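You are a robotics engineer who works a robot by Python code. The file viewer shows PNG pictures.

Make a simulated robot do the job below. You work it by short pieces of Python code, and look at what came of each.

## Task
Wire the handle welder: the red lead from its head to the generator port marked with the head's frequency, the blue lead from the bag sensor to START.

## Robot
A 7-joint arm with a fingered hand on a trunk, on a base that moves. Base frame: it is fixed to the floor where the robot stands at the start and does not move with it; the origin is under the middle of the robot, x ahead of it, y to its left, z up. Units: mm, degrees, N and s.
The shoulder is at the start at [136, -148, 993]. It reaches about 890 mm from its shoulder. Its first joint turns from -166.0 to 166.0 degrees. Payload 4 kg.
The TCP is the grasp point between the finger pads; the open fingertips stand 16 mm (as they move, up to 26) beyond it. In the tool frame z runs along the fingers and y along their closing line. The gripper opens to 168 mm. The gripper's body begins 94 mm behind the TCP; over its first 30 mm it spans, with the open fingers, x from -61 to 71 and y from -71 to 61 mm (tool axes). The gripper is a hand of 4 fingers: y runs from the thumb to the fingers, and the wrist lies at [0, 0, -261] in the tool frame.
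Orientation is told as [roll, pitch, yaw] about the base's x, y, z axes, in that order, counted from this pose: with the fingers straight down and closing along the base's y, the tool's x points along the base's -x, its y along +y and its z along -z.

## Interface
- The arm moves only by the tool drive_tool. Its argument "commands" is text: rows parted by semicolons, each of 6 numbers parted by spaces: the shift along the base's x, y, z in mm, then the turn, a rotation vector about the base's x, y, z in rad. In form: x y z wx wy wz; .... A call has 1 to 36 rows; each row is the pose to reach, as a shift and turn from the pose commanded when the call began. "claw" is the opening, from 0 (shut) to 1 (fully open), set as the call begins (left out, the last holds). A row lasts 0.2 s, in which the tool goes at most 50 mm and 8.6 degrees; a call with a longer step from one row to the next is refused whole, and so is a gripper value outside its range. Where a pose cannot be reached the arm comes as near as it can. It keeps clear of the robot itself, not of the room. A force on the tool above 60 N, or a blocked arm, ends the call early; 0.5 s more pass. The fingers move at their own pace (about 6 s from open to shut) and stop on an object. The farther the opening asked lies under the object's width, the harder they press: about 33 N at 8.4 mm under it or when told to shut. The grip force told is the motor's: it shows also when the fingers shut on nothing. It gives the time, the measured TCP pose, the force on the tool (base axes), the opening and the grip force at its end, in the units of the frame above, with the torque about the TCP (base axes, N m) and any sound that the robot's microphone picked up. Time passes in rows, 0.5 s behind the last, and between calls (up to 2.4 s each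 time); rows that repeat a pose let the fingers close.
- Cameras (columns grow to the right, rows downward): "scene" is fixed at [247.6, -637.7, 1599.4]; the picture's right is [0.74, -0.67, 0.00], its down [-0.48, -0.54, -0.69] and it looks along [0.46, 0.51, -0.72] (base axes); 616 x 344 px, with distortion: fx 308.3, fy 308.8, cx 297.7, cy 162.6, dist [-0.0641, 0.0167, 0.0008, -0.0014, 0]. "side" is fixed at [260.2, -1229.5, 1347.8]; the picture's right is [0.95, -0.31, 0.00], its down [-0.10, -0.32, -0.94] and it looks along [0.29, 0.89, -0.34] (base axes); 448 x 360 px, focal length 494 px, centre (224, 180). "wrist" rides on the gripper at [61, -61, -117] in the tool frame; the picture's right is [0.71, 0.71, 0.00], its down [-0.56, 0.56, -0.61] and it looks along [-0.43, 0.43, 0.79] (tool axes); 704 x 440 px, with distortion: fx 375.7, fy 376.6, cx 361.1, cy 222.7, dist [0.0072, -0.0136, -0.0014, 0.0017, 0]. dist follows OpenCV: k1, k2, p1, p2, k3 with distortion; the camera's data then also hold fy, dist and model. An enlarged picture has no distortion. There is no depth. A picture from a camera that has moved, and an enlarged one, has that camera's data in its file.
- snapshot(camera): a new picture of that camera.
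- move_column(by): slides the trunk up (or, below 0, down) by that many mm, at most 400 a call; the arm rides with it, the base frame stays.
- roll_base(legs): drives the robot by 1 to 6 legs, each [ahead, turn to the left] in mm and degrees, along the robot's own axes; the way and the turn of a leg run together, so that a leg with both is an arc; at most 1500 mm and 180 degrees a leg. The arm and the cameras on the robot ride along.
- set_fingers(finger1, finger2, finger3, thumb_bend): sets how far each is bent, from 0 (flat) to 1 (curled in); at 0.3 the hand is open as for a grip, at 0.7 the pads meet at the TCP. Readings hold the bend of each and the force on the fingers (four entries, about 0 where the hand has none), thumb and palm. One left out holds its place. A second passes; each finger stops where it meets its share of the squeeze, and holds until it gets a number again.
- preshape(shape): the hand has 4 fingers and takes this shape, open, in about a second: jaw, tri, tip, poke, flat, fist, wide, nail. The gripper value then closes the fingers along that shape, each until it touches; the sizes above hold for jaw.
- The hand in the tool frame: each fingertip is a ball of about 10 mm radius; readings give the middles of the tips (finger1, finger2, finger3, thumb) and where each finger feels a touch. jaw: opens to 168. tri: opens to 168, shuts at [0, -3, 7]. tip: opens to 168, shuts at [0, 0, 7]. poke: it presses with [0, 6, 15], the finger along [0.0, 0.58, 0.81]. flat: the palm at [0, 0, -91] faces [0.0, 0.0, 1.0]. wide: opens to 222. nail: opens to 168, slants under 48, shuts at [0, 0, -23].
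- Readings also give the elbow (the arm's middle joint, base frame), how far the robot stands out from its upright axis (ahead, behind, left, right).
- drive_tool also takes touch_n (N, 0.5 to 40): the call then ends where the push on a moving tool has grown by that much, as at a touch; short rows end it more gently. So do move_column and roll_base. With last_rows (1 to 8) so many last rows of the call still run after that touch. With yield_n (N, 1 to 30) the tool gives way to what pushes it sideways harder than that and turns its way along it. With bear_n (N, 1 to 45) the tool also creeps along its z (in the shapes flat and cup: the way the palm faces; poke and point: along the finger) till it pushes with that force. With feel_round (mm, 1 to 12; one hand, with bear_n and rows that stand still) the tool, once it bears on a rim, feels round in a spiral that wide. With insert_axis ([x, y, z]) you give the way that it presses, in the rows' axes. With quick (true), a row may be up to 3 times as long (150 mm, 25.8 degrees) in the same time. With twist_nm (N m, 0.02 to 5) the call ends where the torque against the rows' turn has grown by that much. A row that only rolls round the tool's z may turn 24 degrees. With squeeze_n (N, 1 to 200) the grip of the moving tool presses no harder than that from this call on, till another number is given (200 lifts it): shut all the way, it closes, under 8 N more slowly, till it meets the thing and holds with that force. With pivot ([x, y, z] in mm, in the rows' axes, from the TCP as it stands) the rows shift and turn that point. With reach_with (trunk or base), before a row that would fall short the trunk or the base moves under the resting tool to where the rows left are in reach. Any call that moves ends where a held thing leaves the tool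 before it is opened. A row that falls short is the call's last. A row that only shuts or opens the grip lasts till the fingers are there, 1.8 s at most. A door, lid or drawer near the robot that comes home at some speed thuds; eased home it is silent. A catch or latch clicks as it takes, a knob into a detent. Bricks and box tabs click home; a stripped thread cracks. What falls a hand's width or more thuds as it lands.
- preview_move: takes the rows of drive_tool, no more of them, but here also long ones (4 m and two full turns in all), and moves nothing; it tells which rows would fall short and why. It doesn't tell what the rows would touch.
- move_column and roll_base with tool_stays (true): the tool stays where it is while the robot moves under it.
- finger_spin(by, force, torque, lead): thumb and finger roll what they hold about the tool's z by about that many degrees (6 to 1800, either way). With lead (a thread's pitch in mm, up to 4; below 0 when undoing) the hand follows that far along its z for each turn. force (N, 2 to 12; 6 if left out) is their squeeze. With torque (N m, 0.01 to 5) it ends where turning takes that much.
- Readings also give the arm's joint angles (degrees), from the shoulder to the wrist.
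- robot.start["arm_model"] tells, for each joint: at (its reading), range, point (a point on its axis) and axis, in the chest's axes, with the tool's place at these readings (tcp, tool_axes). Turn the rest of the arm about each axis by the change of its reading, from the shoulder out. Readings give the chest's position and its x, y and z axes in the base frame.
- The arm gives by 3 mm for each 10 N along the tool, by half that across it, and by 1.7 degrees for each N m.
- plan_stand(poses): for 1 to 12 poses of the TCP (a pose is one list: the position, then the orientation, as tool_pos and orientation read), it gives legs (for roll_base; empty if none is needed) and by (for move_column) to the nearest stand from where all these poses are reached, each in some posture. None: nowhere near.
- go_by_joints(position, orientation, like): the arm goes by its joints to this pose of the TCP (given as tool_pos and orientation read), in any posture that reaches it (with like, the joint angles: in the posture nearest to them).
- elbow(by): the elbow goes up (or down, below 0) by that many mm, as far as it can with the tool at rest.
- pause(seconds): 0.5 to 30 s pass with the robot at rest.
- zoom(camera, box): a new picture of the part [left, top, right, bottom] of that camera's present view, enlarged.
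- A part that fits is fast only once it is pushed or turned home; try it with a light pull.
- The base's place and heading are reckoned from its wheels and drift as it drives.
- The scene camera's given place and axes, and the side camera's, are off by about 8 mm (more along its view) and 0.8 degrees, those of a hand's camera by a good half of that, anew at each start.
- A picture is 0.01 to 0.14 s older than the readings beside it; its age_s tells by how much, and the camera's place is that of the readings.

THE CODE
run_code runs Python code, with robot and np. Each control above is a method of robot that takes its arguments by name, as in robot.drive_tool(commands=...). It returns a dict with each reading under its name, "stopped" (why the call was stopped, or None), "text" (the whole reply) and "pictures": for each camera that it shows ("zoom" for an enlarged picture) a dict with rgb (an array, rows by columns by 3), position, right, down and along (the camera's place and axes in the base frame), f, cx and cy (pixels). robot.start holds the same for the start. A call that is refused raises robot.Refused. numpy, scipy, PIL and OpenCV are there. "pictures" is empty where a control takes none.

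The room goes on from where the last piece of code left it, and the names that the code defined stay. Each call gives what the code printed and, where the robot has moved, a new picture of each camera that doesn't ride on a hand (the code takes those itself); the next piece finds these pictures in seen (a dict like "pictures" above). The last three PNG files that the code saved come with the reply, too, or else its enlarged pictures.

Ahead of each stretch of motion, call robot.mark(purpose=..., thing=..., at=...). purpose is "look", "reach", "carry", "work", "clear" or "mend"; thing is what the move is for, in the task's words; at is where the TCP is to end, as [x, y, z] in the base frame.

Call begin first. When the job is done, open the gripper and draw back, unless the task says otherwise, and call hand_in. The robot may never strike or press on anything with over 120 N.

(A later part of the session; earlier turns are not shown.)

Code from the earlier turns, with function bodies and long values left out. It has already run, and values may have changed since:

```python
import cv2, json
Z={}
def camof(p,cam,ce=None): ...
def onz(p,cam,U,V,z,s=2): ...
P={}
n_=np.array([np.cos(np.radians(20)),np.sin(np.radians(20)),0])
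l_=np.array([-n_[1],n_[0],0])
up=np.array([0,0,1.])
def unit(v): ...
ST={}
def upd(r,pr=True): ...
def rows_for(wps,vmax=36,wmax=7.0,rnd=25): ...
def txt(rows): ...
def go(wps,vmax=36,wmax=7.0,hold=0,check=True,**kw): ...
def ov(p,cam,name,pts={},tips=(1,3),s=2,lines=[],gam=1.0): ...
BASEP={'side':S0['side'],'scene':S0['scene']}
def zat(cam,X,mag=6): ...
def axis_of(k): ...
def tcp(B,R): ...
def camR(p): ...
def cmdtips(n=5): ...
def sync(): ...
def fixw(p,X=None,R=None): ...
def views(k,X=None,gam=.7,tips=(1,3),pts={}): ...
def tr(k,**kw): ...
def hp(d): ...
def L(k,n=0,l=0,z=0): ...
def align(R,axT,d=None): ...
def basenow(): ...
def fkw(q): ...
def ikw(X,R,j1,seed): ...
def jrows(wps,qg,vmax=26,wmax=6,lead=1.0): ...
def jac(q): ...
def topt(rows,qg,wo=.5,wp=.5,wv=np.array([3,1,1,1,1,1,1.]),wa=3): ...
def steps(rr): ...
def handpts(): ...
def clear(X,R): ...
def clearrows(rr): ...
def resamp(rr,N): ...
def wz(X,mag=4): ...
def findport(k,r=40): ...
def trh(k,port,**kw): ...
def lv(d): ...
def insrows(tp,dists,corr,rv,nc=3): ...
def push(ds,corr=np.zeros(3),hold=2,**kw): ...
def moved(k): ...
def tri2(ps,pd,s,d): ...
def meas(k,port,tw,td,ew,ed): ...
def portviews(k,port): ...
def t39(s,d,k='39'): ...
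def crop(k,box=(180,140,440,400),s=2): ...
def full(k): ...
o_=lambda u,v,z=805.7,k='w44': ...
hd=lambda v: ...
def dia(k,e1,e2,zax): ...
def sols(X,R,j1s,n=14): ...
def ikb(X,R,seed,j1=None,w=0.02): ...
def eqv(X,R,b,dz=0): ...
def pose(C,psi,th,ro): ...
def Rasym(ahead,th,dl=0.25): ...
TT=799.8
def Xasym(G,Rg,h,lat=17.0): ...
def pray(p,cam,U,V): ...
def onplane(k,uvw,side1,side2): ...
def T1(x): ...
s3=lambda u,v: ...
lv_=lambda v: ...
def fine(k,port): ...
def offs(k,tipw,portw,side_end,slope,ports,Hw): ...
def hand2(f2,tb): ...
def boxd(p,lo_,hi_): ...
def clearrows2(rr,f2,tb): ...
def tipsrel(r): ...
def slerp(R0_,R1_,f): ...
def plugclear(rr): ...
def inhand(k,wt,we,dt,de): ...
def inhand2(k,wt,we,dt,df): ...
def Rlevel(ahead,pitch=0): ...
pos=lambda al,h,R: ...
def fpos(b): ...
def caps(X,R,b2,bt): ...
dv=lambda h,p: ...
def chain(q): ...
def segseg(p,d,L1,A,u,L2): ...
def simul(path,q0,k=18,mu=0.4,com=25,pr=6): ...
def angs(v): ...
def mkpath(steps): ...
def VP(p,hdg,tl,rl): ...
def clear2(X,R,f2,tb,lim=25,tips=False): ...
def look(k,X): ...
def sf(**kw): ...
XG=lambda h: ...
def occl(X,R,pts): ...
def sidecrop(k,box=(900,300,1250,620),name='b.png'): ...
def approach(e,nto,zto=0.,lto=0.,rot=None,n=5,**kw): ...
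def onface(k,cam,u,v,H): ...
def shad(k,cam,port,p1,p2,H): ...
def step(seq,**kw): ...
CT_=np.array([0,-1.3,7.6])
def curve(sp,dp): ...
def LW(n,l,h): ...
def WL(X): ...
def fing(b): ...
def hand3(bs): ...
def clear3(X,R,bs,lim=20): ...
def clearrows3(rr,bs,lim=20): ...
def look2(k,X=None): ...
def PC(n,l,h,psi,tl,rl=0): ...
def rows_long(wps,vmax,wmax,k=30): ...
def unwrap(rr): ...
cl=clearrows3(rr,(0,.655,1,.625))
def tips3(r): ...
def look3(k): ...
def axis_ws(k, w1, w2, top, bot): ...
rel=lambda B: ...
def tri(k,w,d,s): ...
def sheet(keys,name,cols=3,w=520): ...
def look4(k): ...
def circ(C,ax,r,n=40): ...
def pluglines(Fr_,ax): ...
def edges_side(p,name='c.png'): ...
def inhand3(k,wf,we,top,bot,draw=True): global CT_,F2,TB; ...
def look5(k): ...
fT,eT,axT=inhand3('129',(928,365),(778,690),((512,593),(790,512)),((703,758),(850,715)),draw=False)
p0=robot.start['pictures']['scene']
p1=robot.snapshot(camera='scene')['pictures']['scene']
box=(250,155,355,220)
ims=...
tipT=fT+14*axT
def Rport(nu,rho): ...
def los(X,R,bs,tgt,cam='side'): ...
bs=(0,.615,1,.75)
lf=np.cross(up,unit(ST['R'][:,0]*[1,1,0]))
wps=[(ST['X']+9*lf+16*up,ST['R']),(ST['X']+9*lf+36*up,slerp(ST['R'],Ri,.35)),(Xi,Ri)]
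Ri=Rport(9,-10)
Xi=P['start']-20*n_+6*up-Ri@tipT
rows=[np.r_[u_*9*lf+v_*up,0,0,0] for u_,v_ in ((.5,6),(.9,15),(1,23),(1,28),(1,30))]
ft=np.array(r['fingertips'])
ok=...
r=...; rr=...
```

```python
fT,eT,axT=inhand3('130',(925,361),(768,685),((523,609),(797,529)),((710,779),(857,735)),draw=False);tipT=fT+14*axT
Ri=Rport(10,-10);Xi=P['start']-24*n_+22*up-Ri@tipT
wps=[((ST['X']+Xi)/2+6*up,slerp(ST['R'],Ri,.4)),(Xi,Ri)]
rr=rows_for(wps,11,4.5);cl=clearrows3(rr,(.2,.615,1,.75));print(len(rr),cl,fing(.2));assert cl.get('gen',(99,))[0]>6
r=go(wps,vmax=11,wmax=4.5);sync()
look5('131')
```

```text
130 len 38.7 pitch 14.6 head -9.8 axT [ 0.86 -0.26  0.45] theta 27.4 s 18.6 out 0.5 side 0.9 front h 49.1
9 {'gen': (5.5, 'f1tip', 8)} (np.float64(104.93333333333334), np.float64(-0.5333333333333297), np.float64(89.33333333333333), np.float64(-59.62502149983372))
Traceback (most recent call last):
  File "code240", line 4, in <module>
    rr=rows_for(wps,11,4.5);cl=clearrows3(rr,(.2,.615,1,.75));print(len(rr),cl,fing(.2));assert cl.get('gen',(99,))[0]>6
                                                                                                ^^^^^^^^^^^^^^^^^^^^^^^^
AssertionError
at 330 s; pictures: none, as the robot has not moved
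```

```python
wps=[(w[0]+2*up,w[1]) for w in wps]
r=go(wps,vmax=11,wmax=4.5);sync()
look5('131')
```

```text
t: 331.6 | tool_pos: [721.2, 16.5, 864.7] | orientation: [-3.4, 37.2, -176.9] | wrist_force: [0.9, 0.6, 0.5] | ft_torque: [0.01, 0.0, -0.01] | opening: 92.0 | grasp_force: 5.8 | bend: [0.2, 0.61, 1.0, 0.71] | finger forces: [0.1, 5.9, 0.0, 0.0, 5.8, 0.0] | fingertips: [[106.6, -0.4, -3.5], [-0.3, 26.4, 10.3], [23.3, 0.2, -52.7], [0.1, -0.2, 2.2]] | touch: [-, [-0.9, 20.4, 7.3], -, [1.3, 7.0, 5.4]] | joint angles: [-42.6, -20.4, 13.2, 143.9, 11.8, -12.7, 112.6] | joints allow a turn about the tool's z of: [70.0, -290.0] | robot x, y, heading: [132.4, -90.2, -35.1] | chest position: [131.4, -91.7, 1072.3] | stops so far: 1
at 332 s; pictures: scene, side, a.png, b.png, c.png
```

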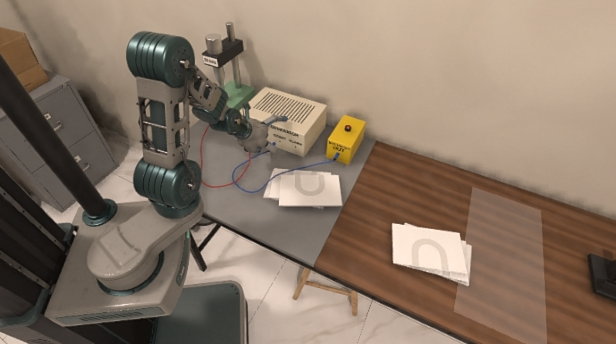

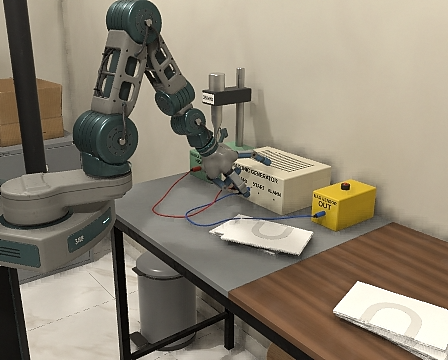

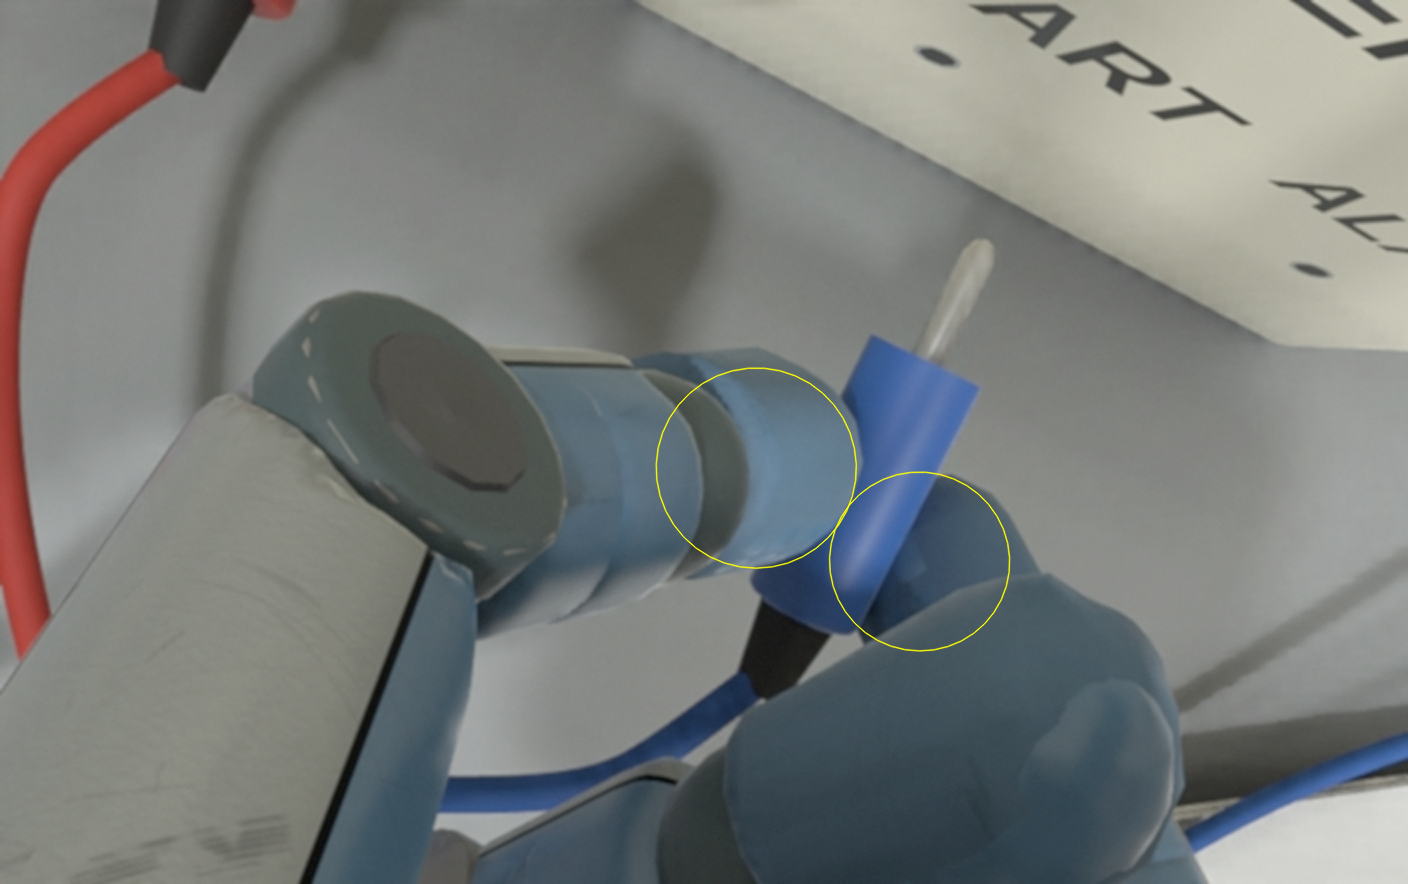

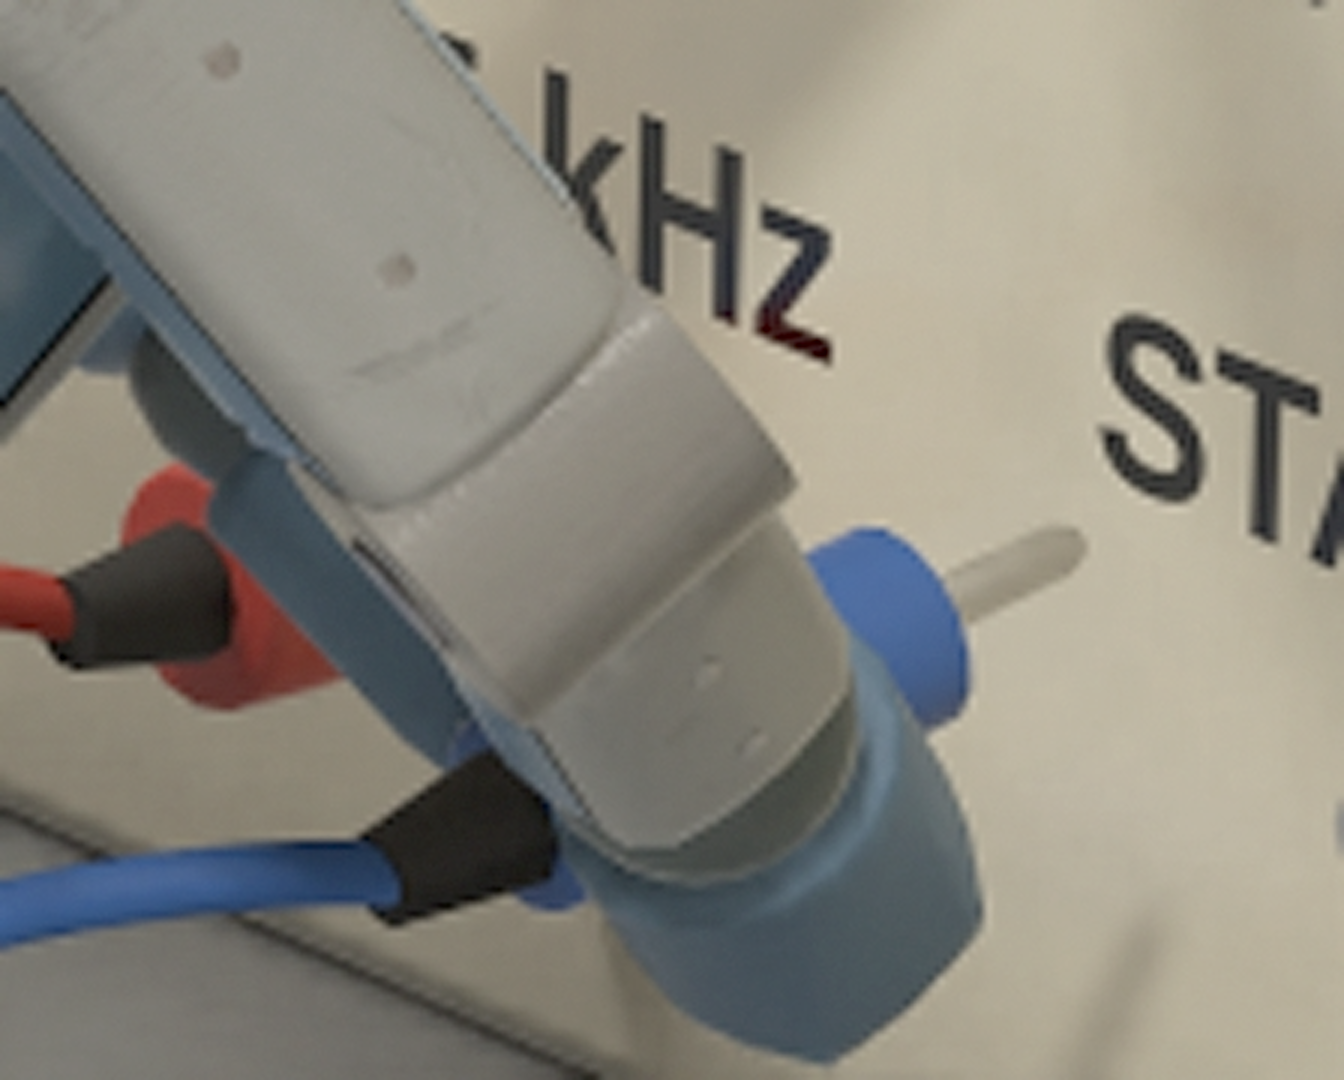

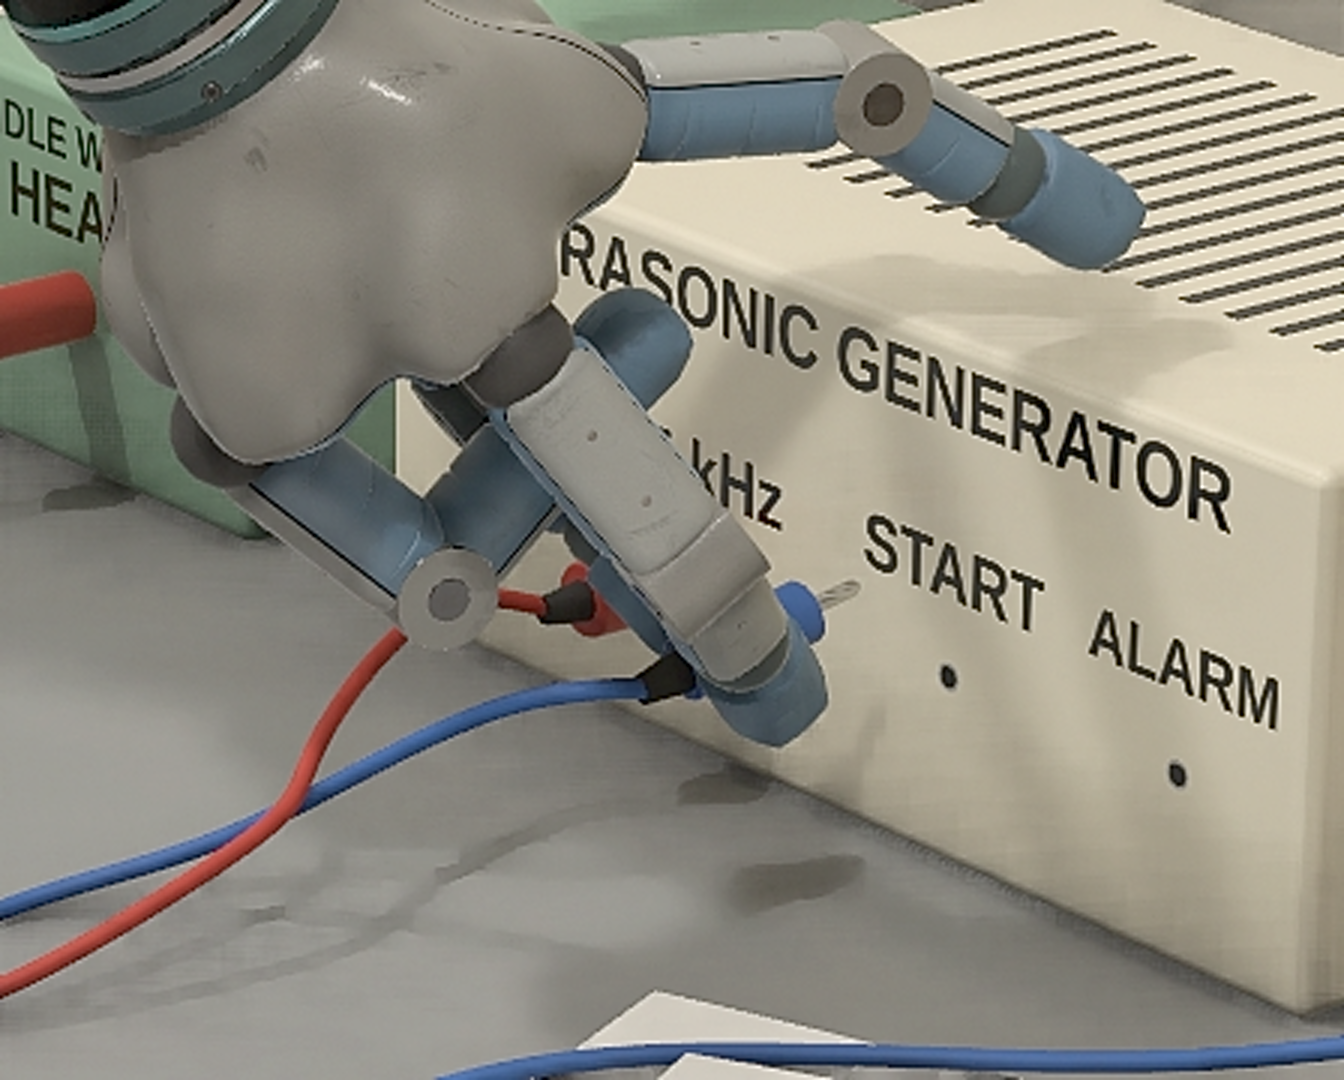

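```python
r=sf(finger1=0.0);print(r['fingertips'])
look5('132')
```

```text
{'finger1': 0.0} t 332.9 bend [0.05, 0.68, 1.0, 0.69] F [0.0, 0.0, 0.0, 0.1, 0.0, 0.0] f2 [ 0.2 14.4  5.1] th [ -0.1 -12.2   7.5] f3 [ 23.3   0.2 -52.7] dist 26.7 []
[[124.5, 0.1, -13.1], [0.2, 14.4, 5.1], [23.3, 0.2, -52.7], [-0.1, -12.2, 7.5]]
at 333 s; pictures: scene, side, a.png, b.png, c.png
```

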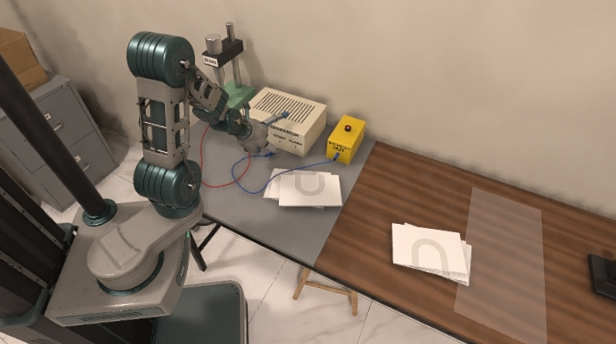

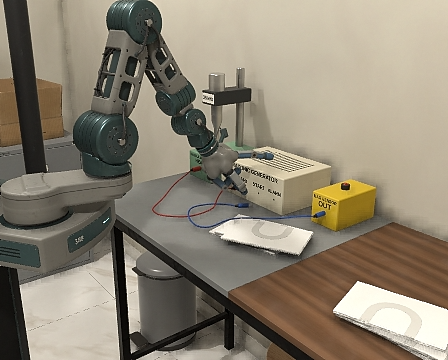

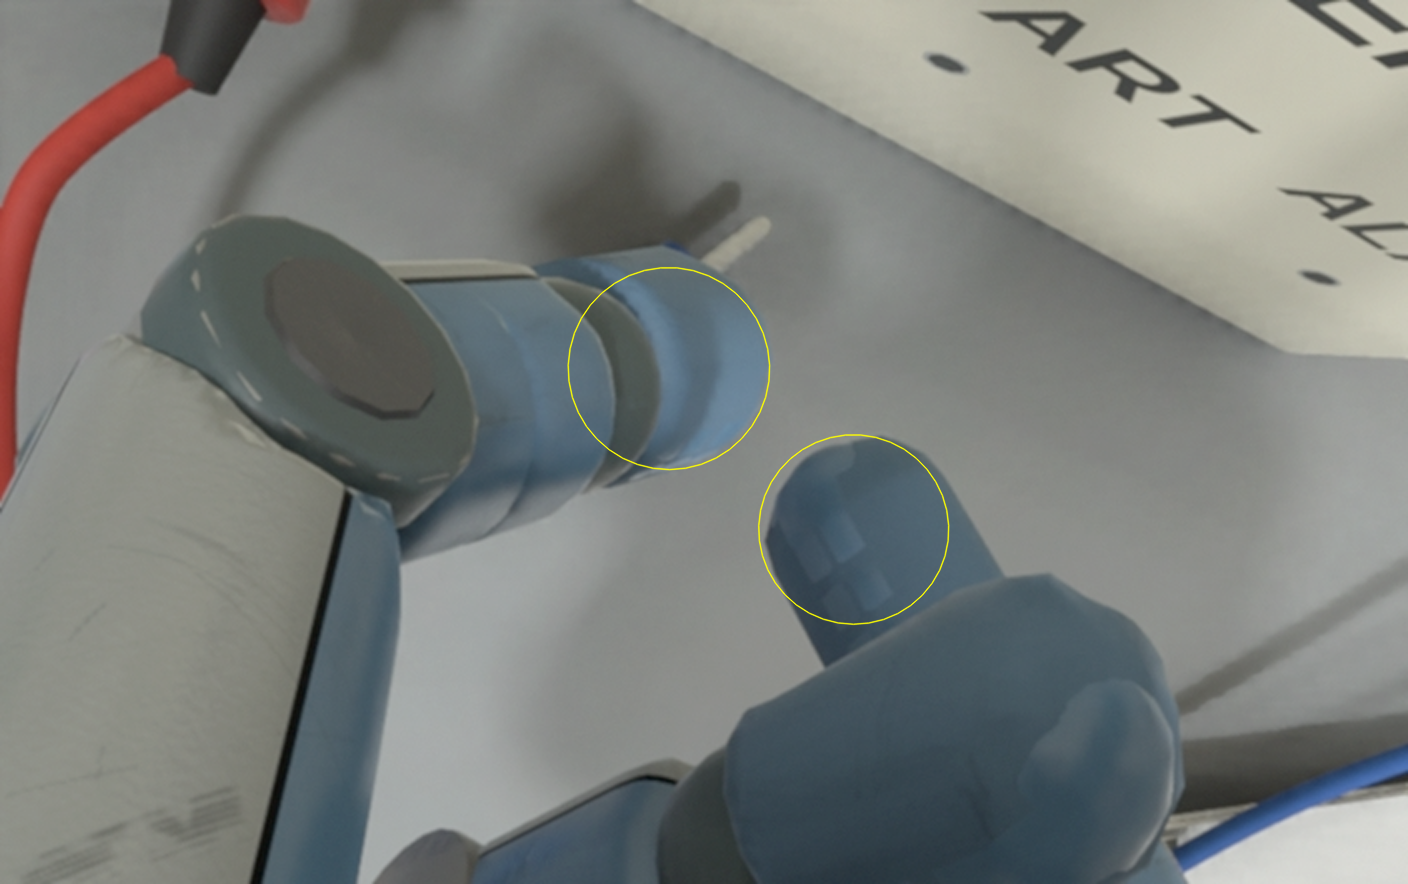

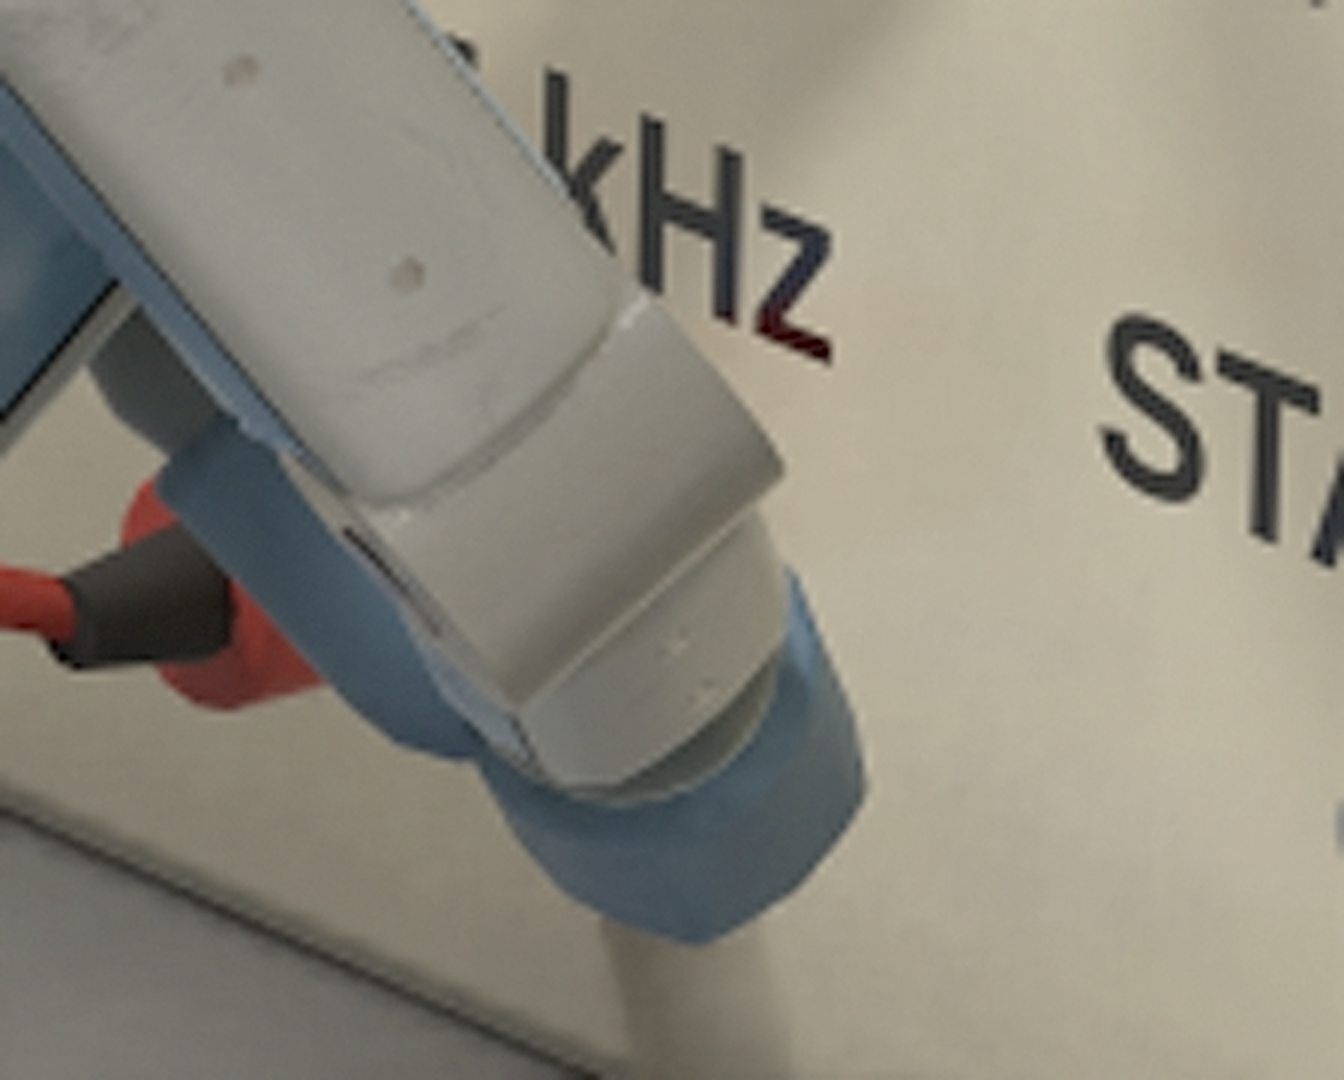

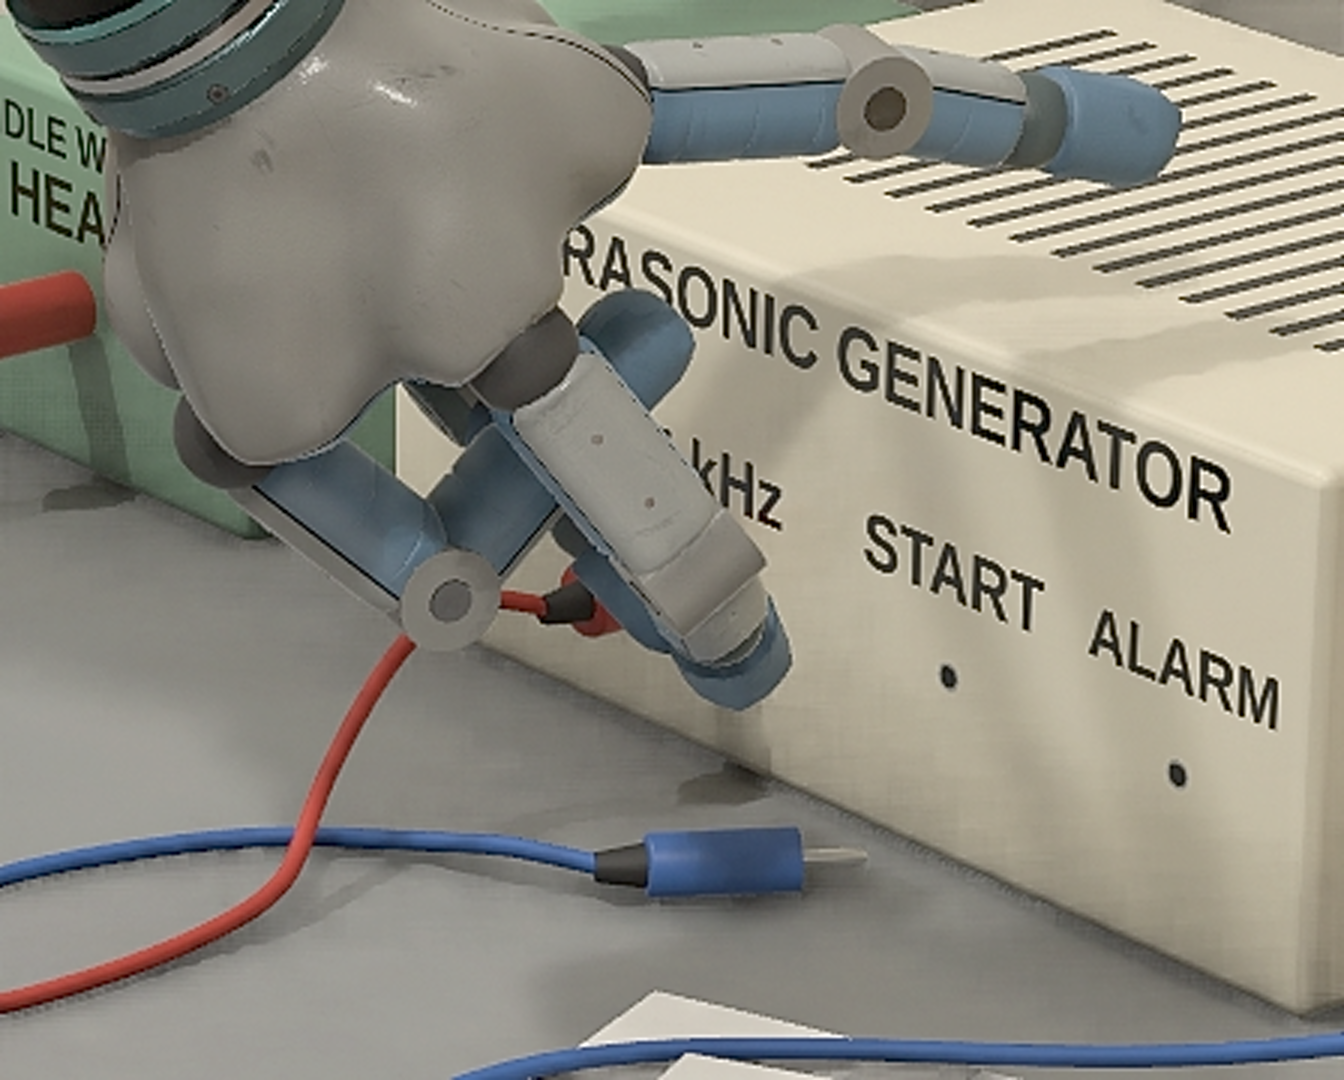

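```python
Z['d133']=zat('side',LW(-45,-75,6),12);ov(Z['d133'],'side','b.png',tips=(),s=3,gam=.8)
Z['s133']=zat('scene',LW(-90,-70,6),6);ov(Z['s133'],'scene','c.png',tips=(),gam=.8)
print(ST['r']['text'])
```

```text
t: 332.9
tool_pos: [719.4, 16.0, 863.8]
orientation: [-3.5, 37.2, -176.8]
wrist_force: [0.7, 1.1, -0.6]
mean force: [0.02, 0.23, -0.21]
ft_torque: [0.01, 0.02, 0.01]
opening: 110.9
grasp_force: 0.1
shape: fingers
bend: [0.05, 0.68, 1.0, 0.69]
finger forces: [0.0, 0.0, 0.0, 0.1, 0.0, 0.0]
fingertips: [[124.5, 0.1, -13.1], [0.2, 14.4, 5.1], [23.3, 0.2, -52.7], [-0.1, -12.2, 7.5]]
joint angles: [-42.4, -20.5, 13.3, 143.9, 11.5, -12.8, 112.3]
elbow: [429.9, -60.6, 1321.5]
trunk travel left (down, up): [-557.0, 33.0]
robot x, y, heading: [132.4, -90.2, -35.1]
stands out: [504.0, 255.0, 499.0, 267.0]
chest position: [131.3, -91.3, 1072.3]
chest axes: [[0.817, -0.5766, -0.0001], [0.5766, 0.817, -0.0001], [0.0001, 0.0001, 1.0]]
stops so far: 1
at 333 s; pictures: b.png, c.png
```

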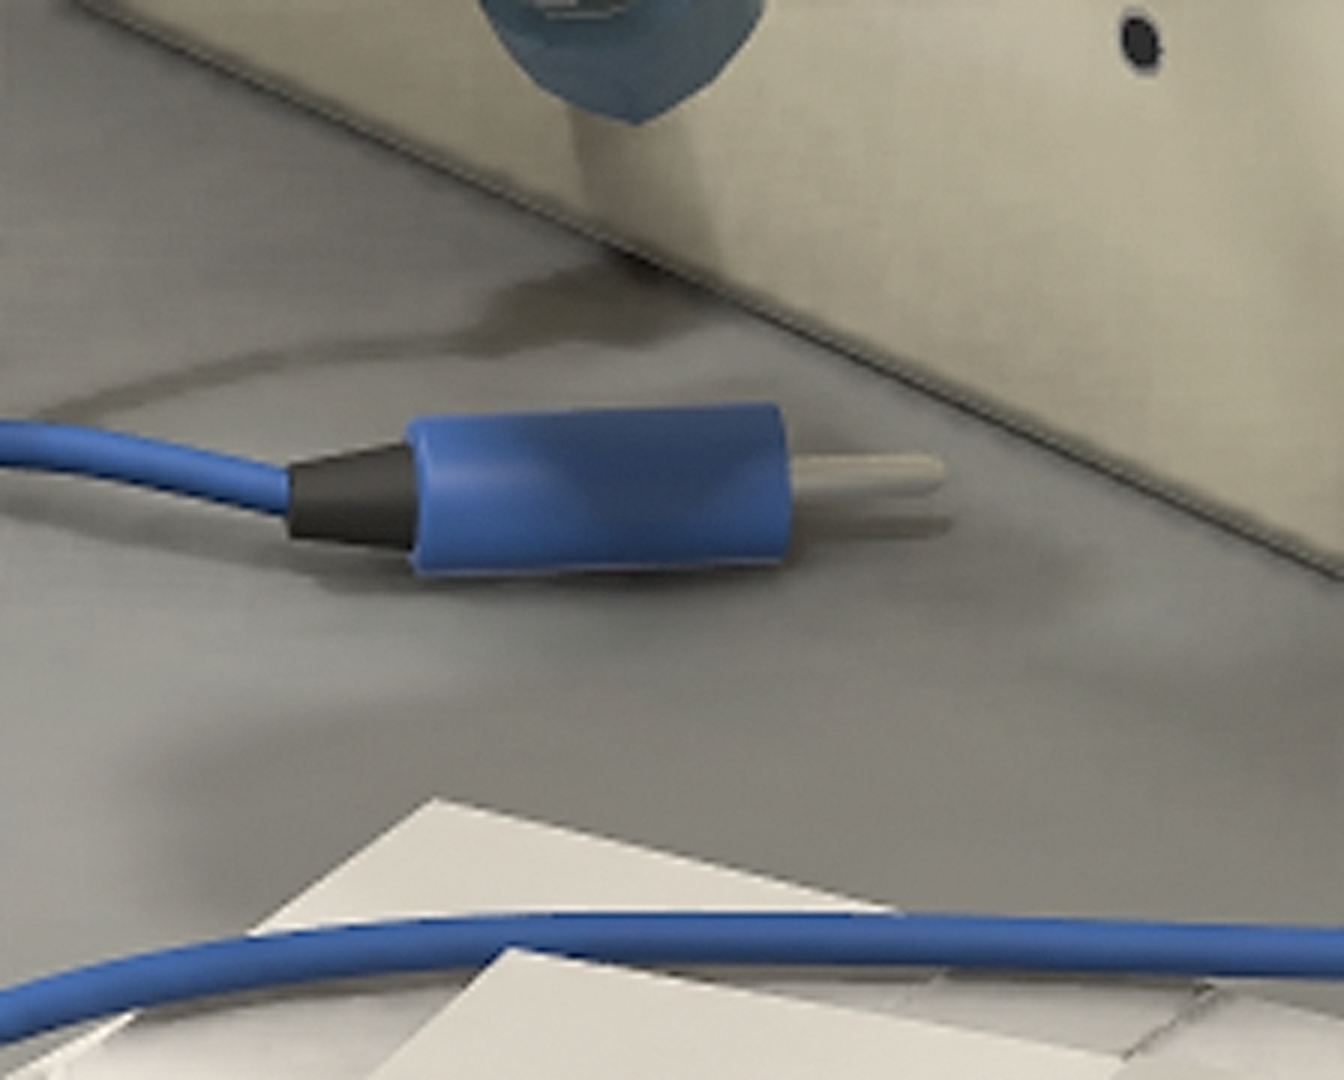

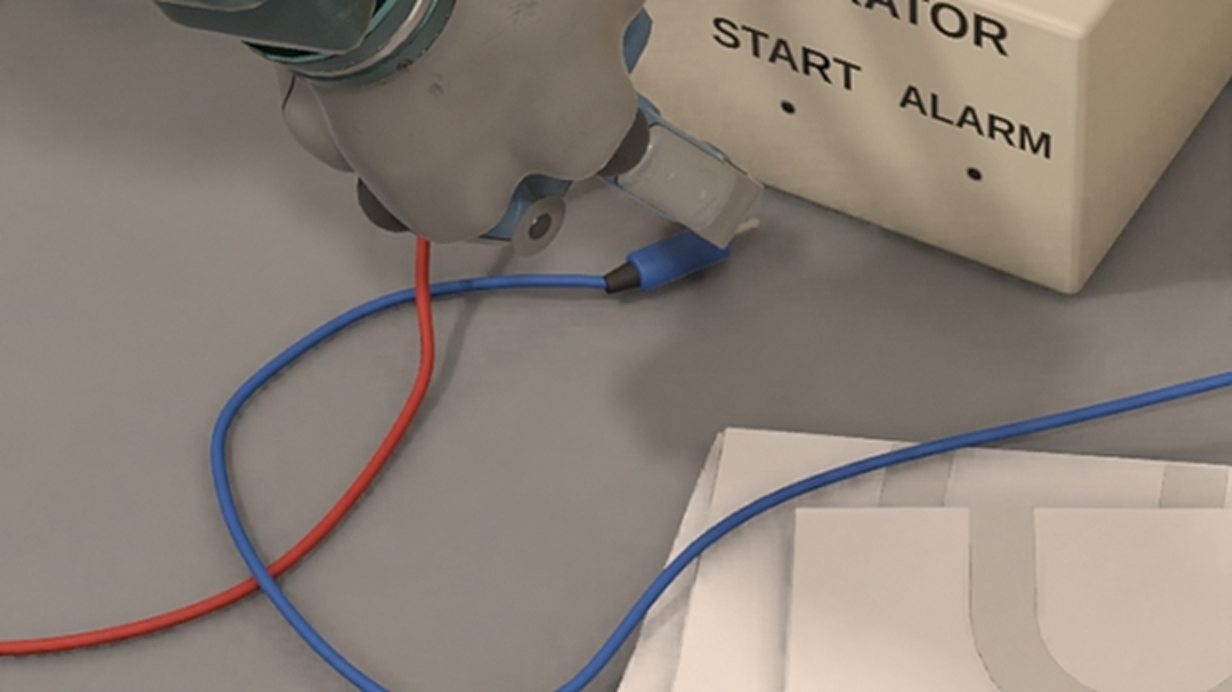

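```python
Fs=onz(Z['d133'],'side',*s3(783,481),TT+6.1);Es=onz(Z['d133'],'side',*s3(289,502),TT+6.1);Ts=onz(Z['d133'],'side',*s3(945,473),TT+6.1)
Ec=onz(Z['s133'],'scene',606,283,TT+6.1);Tc=onz(Z['s133'],'scene',759,221,TT+6.1);Tw=o_(769,220,TT+6.1,'w132')
for nm,p in (('Fs',Fs),('Es',Es),('Ec',Ec),('Ts',Ts),('Tc',Tc),('Tw',Tw)): print(nm,np.round(WL(p),1))
print('bag corner',WL(onz(Z['s133'],'scene',725,429,TT+15)),WL(onz(Z['d133'],'side',*s3(436,799),TT+15)))
a=unit((Tc+Tw)/2-Ec);t=np.cross(up,a);t1=(Tc+Tw)/2;Fr=t1-13.5*a;G=Fr-16*a;gl=WL(G);pf=hd(a)-20;print(gl,pf)
bs=(0.03,.685,1,.69)
wA=[PC(gl[0]-2,gl[1],42,pf,48),PC(gl[0],gl[1],22,pf,51),PC(gl[0],gl[1],13,pf,51)]
wB=[PC(-62,-73,13,-45,50),PC(-77,-78,13.4,-56,41)]
rr=rows_for(wA,9,3.5,rnd=12);print(len(rr),robot.preview_move(commands=txt(rr))['text'].split('\n')[0],clearrows3(rr,bs))
rr=rows_for(wA+wB,9,3.5,rnd=8);print(len(rr),robot.preview_move(commands=txt(rr))['text'].split('\n')[0],clearrows3(rr,bs))
print([np.round(ikb(*wA[-1],np.array(ST['r']['joint angles']))[0])])
```

```text
Fs [-31.1 -69.6   6.1]
Es [-65.5 -48.7   6.1]
Ec [-64.6 -48.1   6.1]
Ts [-19.7 -76.3   6.1]
Tc [-19.3 -76.    6.1]
Tw [-19.2 -76.8   6.1]
bag corner [-107.46 -115.75   15.  ] [-107.69 -118.32   15.  ]
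[-44.27 -60.8    6.1 ] -32.028447051565486
12 every row is in reach {'redplug': (-5.2, 'th', 11), 'redcord': (-10.0, 'th', 11), 'gen': (1.1, 'f1', 11), 'table': (5.9, 'th', 11)}
19 every row is in reach {'redplug': (-5.1, 'th', 9), 'redcord': (-9.5, 'th', 9), 'gen': (1.5, 'f1tip', 10), 'table': (5.9, 'f2', 10), 'bags': (15.5, 'f2', 18)}
[array([-64., -13.,  41., 141.,  46., -29., 158.])]
at 333 s; pictures: scene, side
```

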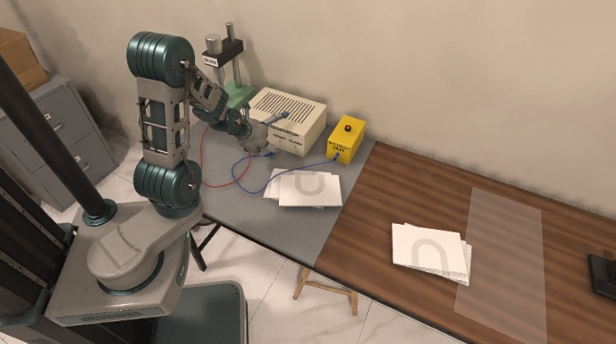

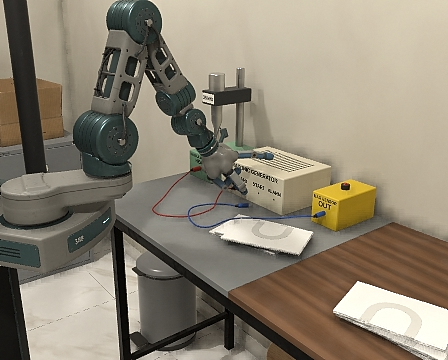

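```python
res=[]
for b1 in (0.0,0.61):
  for s_ in (6,12,18,24):
    g_=WL(Fr-s_*a)
    for ps in (-32,-24,-16,-8):
      for tl in ((52,56) if b1==0 else (20,28,36,44,52)):
        for rl in (0,6,12):
            X_,R_=PC(g_[0],g_[1],12.8+13.3*np.sin(np.radians(rl)),ps,tl,rl);c=clear3(X_,R_,(b1,.685,1,.69),lim=50)
            g=lambda k:c.get(k,(50,))[0]
            res.append((min(g('gen'),g('redplug'),g('redcord')+3)-0.12*abs(ps-pf)-0.15*rl,b1,s_,ps,tl,rl,g('gen'),g('redplug'),g('redcord'),g('table')))
res.sort(reverse=True)
for x_ in [x_ for x_ in res if x_[1]==0][:10]+[x_ for x_ in res if x_[1]>0][:10]: print(np.round(x_,1))
```

```text
[ 3.7  0.  12.  -8.  56.  12.   9.  19.7  5.4  2.7]
[  3.7   0.    6.  -16.   56.   12.    8.8  12.2   4.4   2.7]
[ 3.3  0.   6.  -8.  56.  12.   8.  18.4  7.2  2.7]
[ 3.1  0.  24.  -8.  56.  12.  11.  23.1  4.8  2.7]
[  2.9   0.   12.  -24.   52.   12.    5.7   7.9   2.9   4.6]
[ 2.8  0.  18.  -8.  56.  12.   9.5 21.4  4.5  2.7]
[  2.6   0.    6.  -24.   52.   12.    5.4   6.5   3.7   4.6]
[  2.    0.   18.  -16.   52.   12.    5.7  15.5   3.5   4.6]
[  2.    0.   12.  -16.   56.   12.    9.4  13.7   2.7   2.7]
[  1.9   0.    6.  -24.   56.   12.    9.5   5.7   1.7   2.7]
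[13.2  0.6 24.  -8.  36.  12.  18.  20.3 14.9  5.7]
[ 12.1   0.6  24.  -16.   36.   12.   19.4  15.9  12.8   5.7]
[ 10.6   0.6  18.  -16.   36.   12.   14.3  14.7  13.3   5.7]
[ 9.7  0.6 24.  -8.  44.  12.  21.  21.4 11.4  5.2]
[ 9.7  0.6 18.  -8.  44.  12.  16.  19.9 11.4  5.2]
[  9.3   0.6  24.  -24.   28.   12.   14.2  12.1  13.6   6.1]
[  9.1   0.6  24.  -24.   36.   12.   21.1  11.9  10.5   5.7]
[  8.4   0.6  18.  -32.   28.   12.   12.3  10.2  13.4   6.1]
[ 8.3  0.6 18.  -8.  36.  12.  13.  18.9 15.7  5.7]
[  8.3   0.6  12.  -16.   44.   12.   12.   13.7  10.1   5.2]
at 333 s; pictures: none, as the robot has not moved
```

```python
G=Fr-15*a;gl=WL(G-1.1*t);bs=(0.0,.695,1,.698)
wA=[PC(gl[0]-2,gl[1]-2,44,-19,49,8),PC(gl[0],gl[1],25,-20,53.5,8),PC(gl[0],gl[1],14,-20,53.5,8)]
wB=[PC(-60,-73,14,-33,52,7),PC(-77,-79,13.8,-55,42,3)]
rr=rows_for(wA+wB,9,3.5,rnd=8);cl=clearrows3(rr,bs);pv=robot.preview_move(commands=txt(rr))['text'];print(len(rr),pv[:30],cl)
assert pv.startswith('every') and cl['gen'][0]>3 and cl['redplug'][0]>4
robot.mark(purpose='mend',thing='blue lead, fallen plug',at=[float(v) for v in wB[-1][0]])
r=sf(finger1=0.0,finger2=0.694,thumb_bend=0.696)
r=upd(robot.drive_tool(commands=txt(rows_for(wA,9,3.5,rnd=12))));sync()
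look5('134')
```

```text
20 every row is in reach
fingerti {'redplug': (11.5, 'th', 7), 'redcord': (-1.7, 'thhub', 8), 'gen': (7.6, 'f1', 8), 'bags': (7.8, 'f2hub', 8), 'table': (4.5, 'f2', 8)}
{'finger1': 0.0, 'finger2': 0.694, 'thumb_bend': 0.696} t 333.8 bend [0.0, 0.69, 1.0, 0.69] F [0.1, 0.0, 0.0, 0.0, 0.1, 0.1] f2 [ 0.9 11.9  6.9] th [ -0.1 -12.2   7.5] f3 [ 23.3   0.2 -52.7] dist 24.1 []
t: 336.3 | tool_pos: [725.6, 21.6, 818.6] | orientation: [-13.1, 52.7, 169.9] | wrist_force: [-1.3, -0.2, 3.2] | ft_torque: [-0.04, -0.01, -0.03] | opening: 115.3 | grasp_force: 1.8 | bend: [0.0, 0.69, 1.0, 0.69] | finger forces: [0.0, 2.3, 0.0, 0.0, 1.3, 0.0] | fingertips: [[128.2, -0.8, -15.8], [0.9, 11.9, 6.9], [23.3, 0.2, -52.7], [-0.1, -12.2, 7.5]] | touch: [-, [-3.2, 5.8, 10.5], -, [-4.7, -5.1, 9.1]] | joint angles: [-33.0, -55.4, 44.3, 143.9, 49.5, -39.0, 168.4] | joints allow a turn about the tool's z of: [0.0, -340.0] | robot x, y, heading: [132.4, -90.2, -35.1] | chest position: [131.2, -91.0, 1072.0] | stops so far: 1
at 336 s; pictures: scene, side, a.png, b.png, c.png
```

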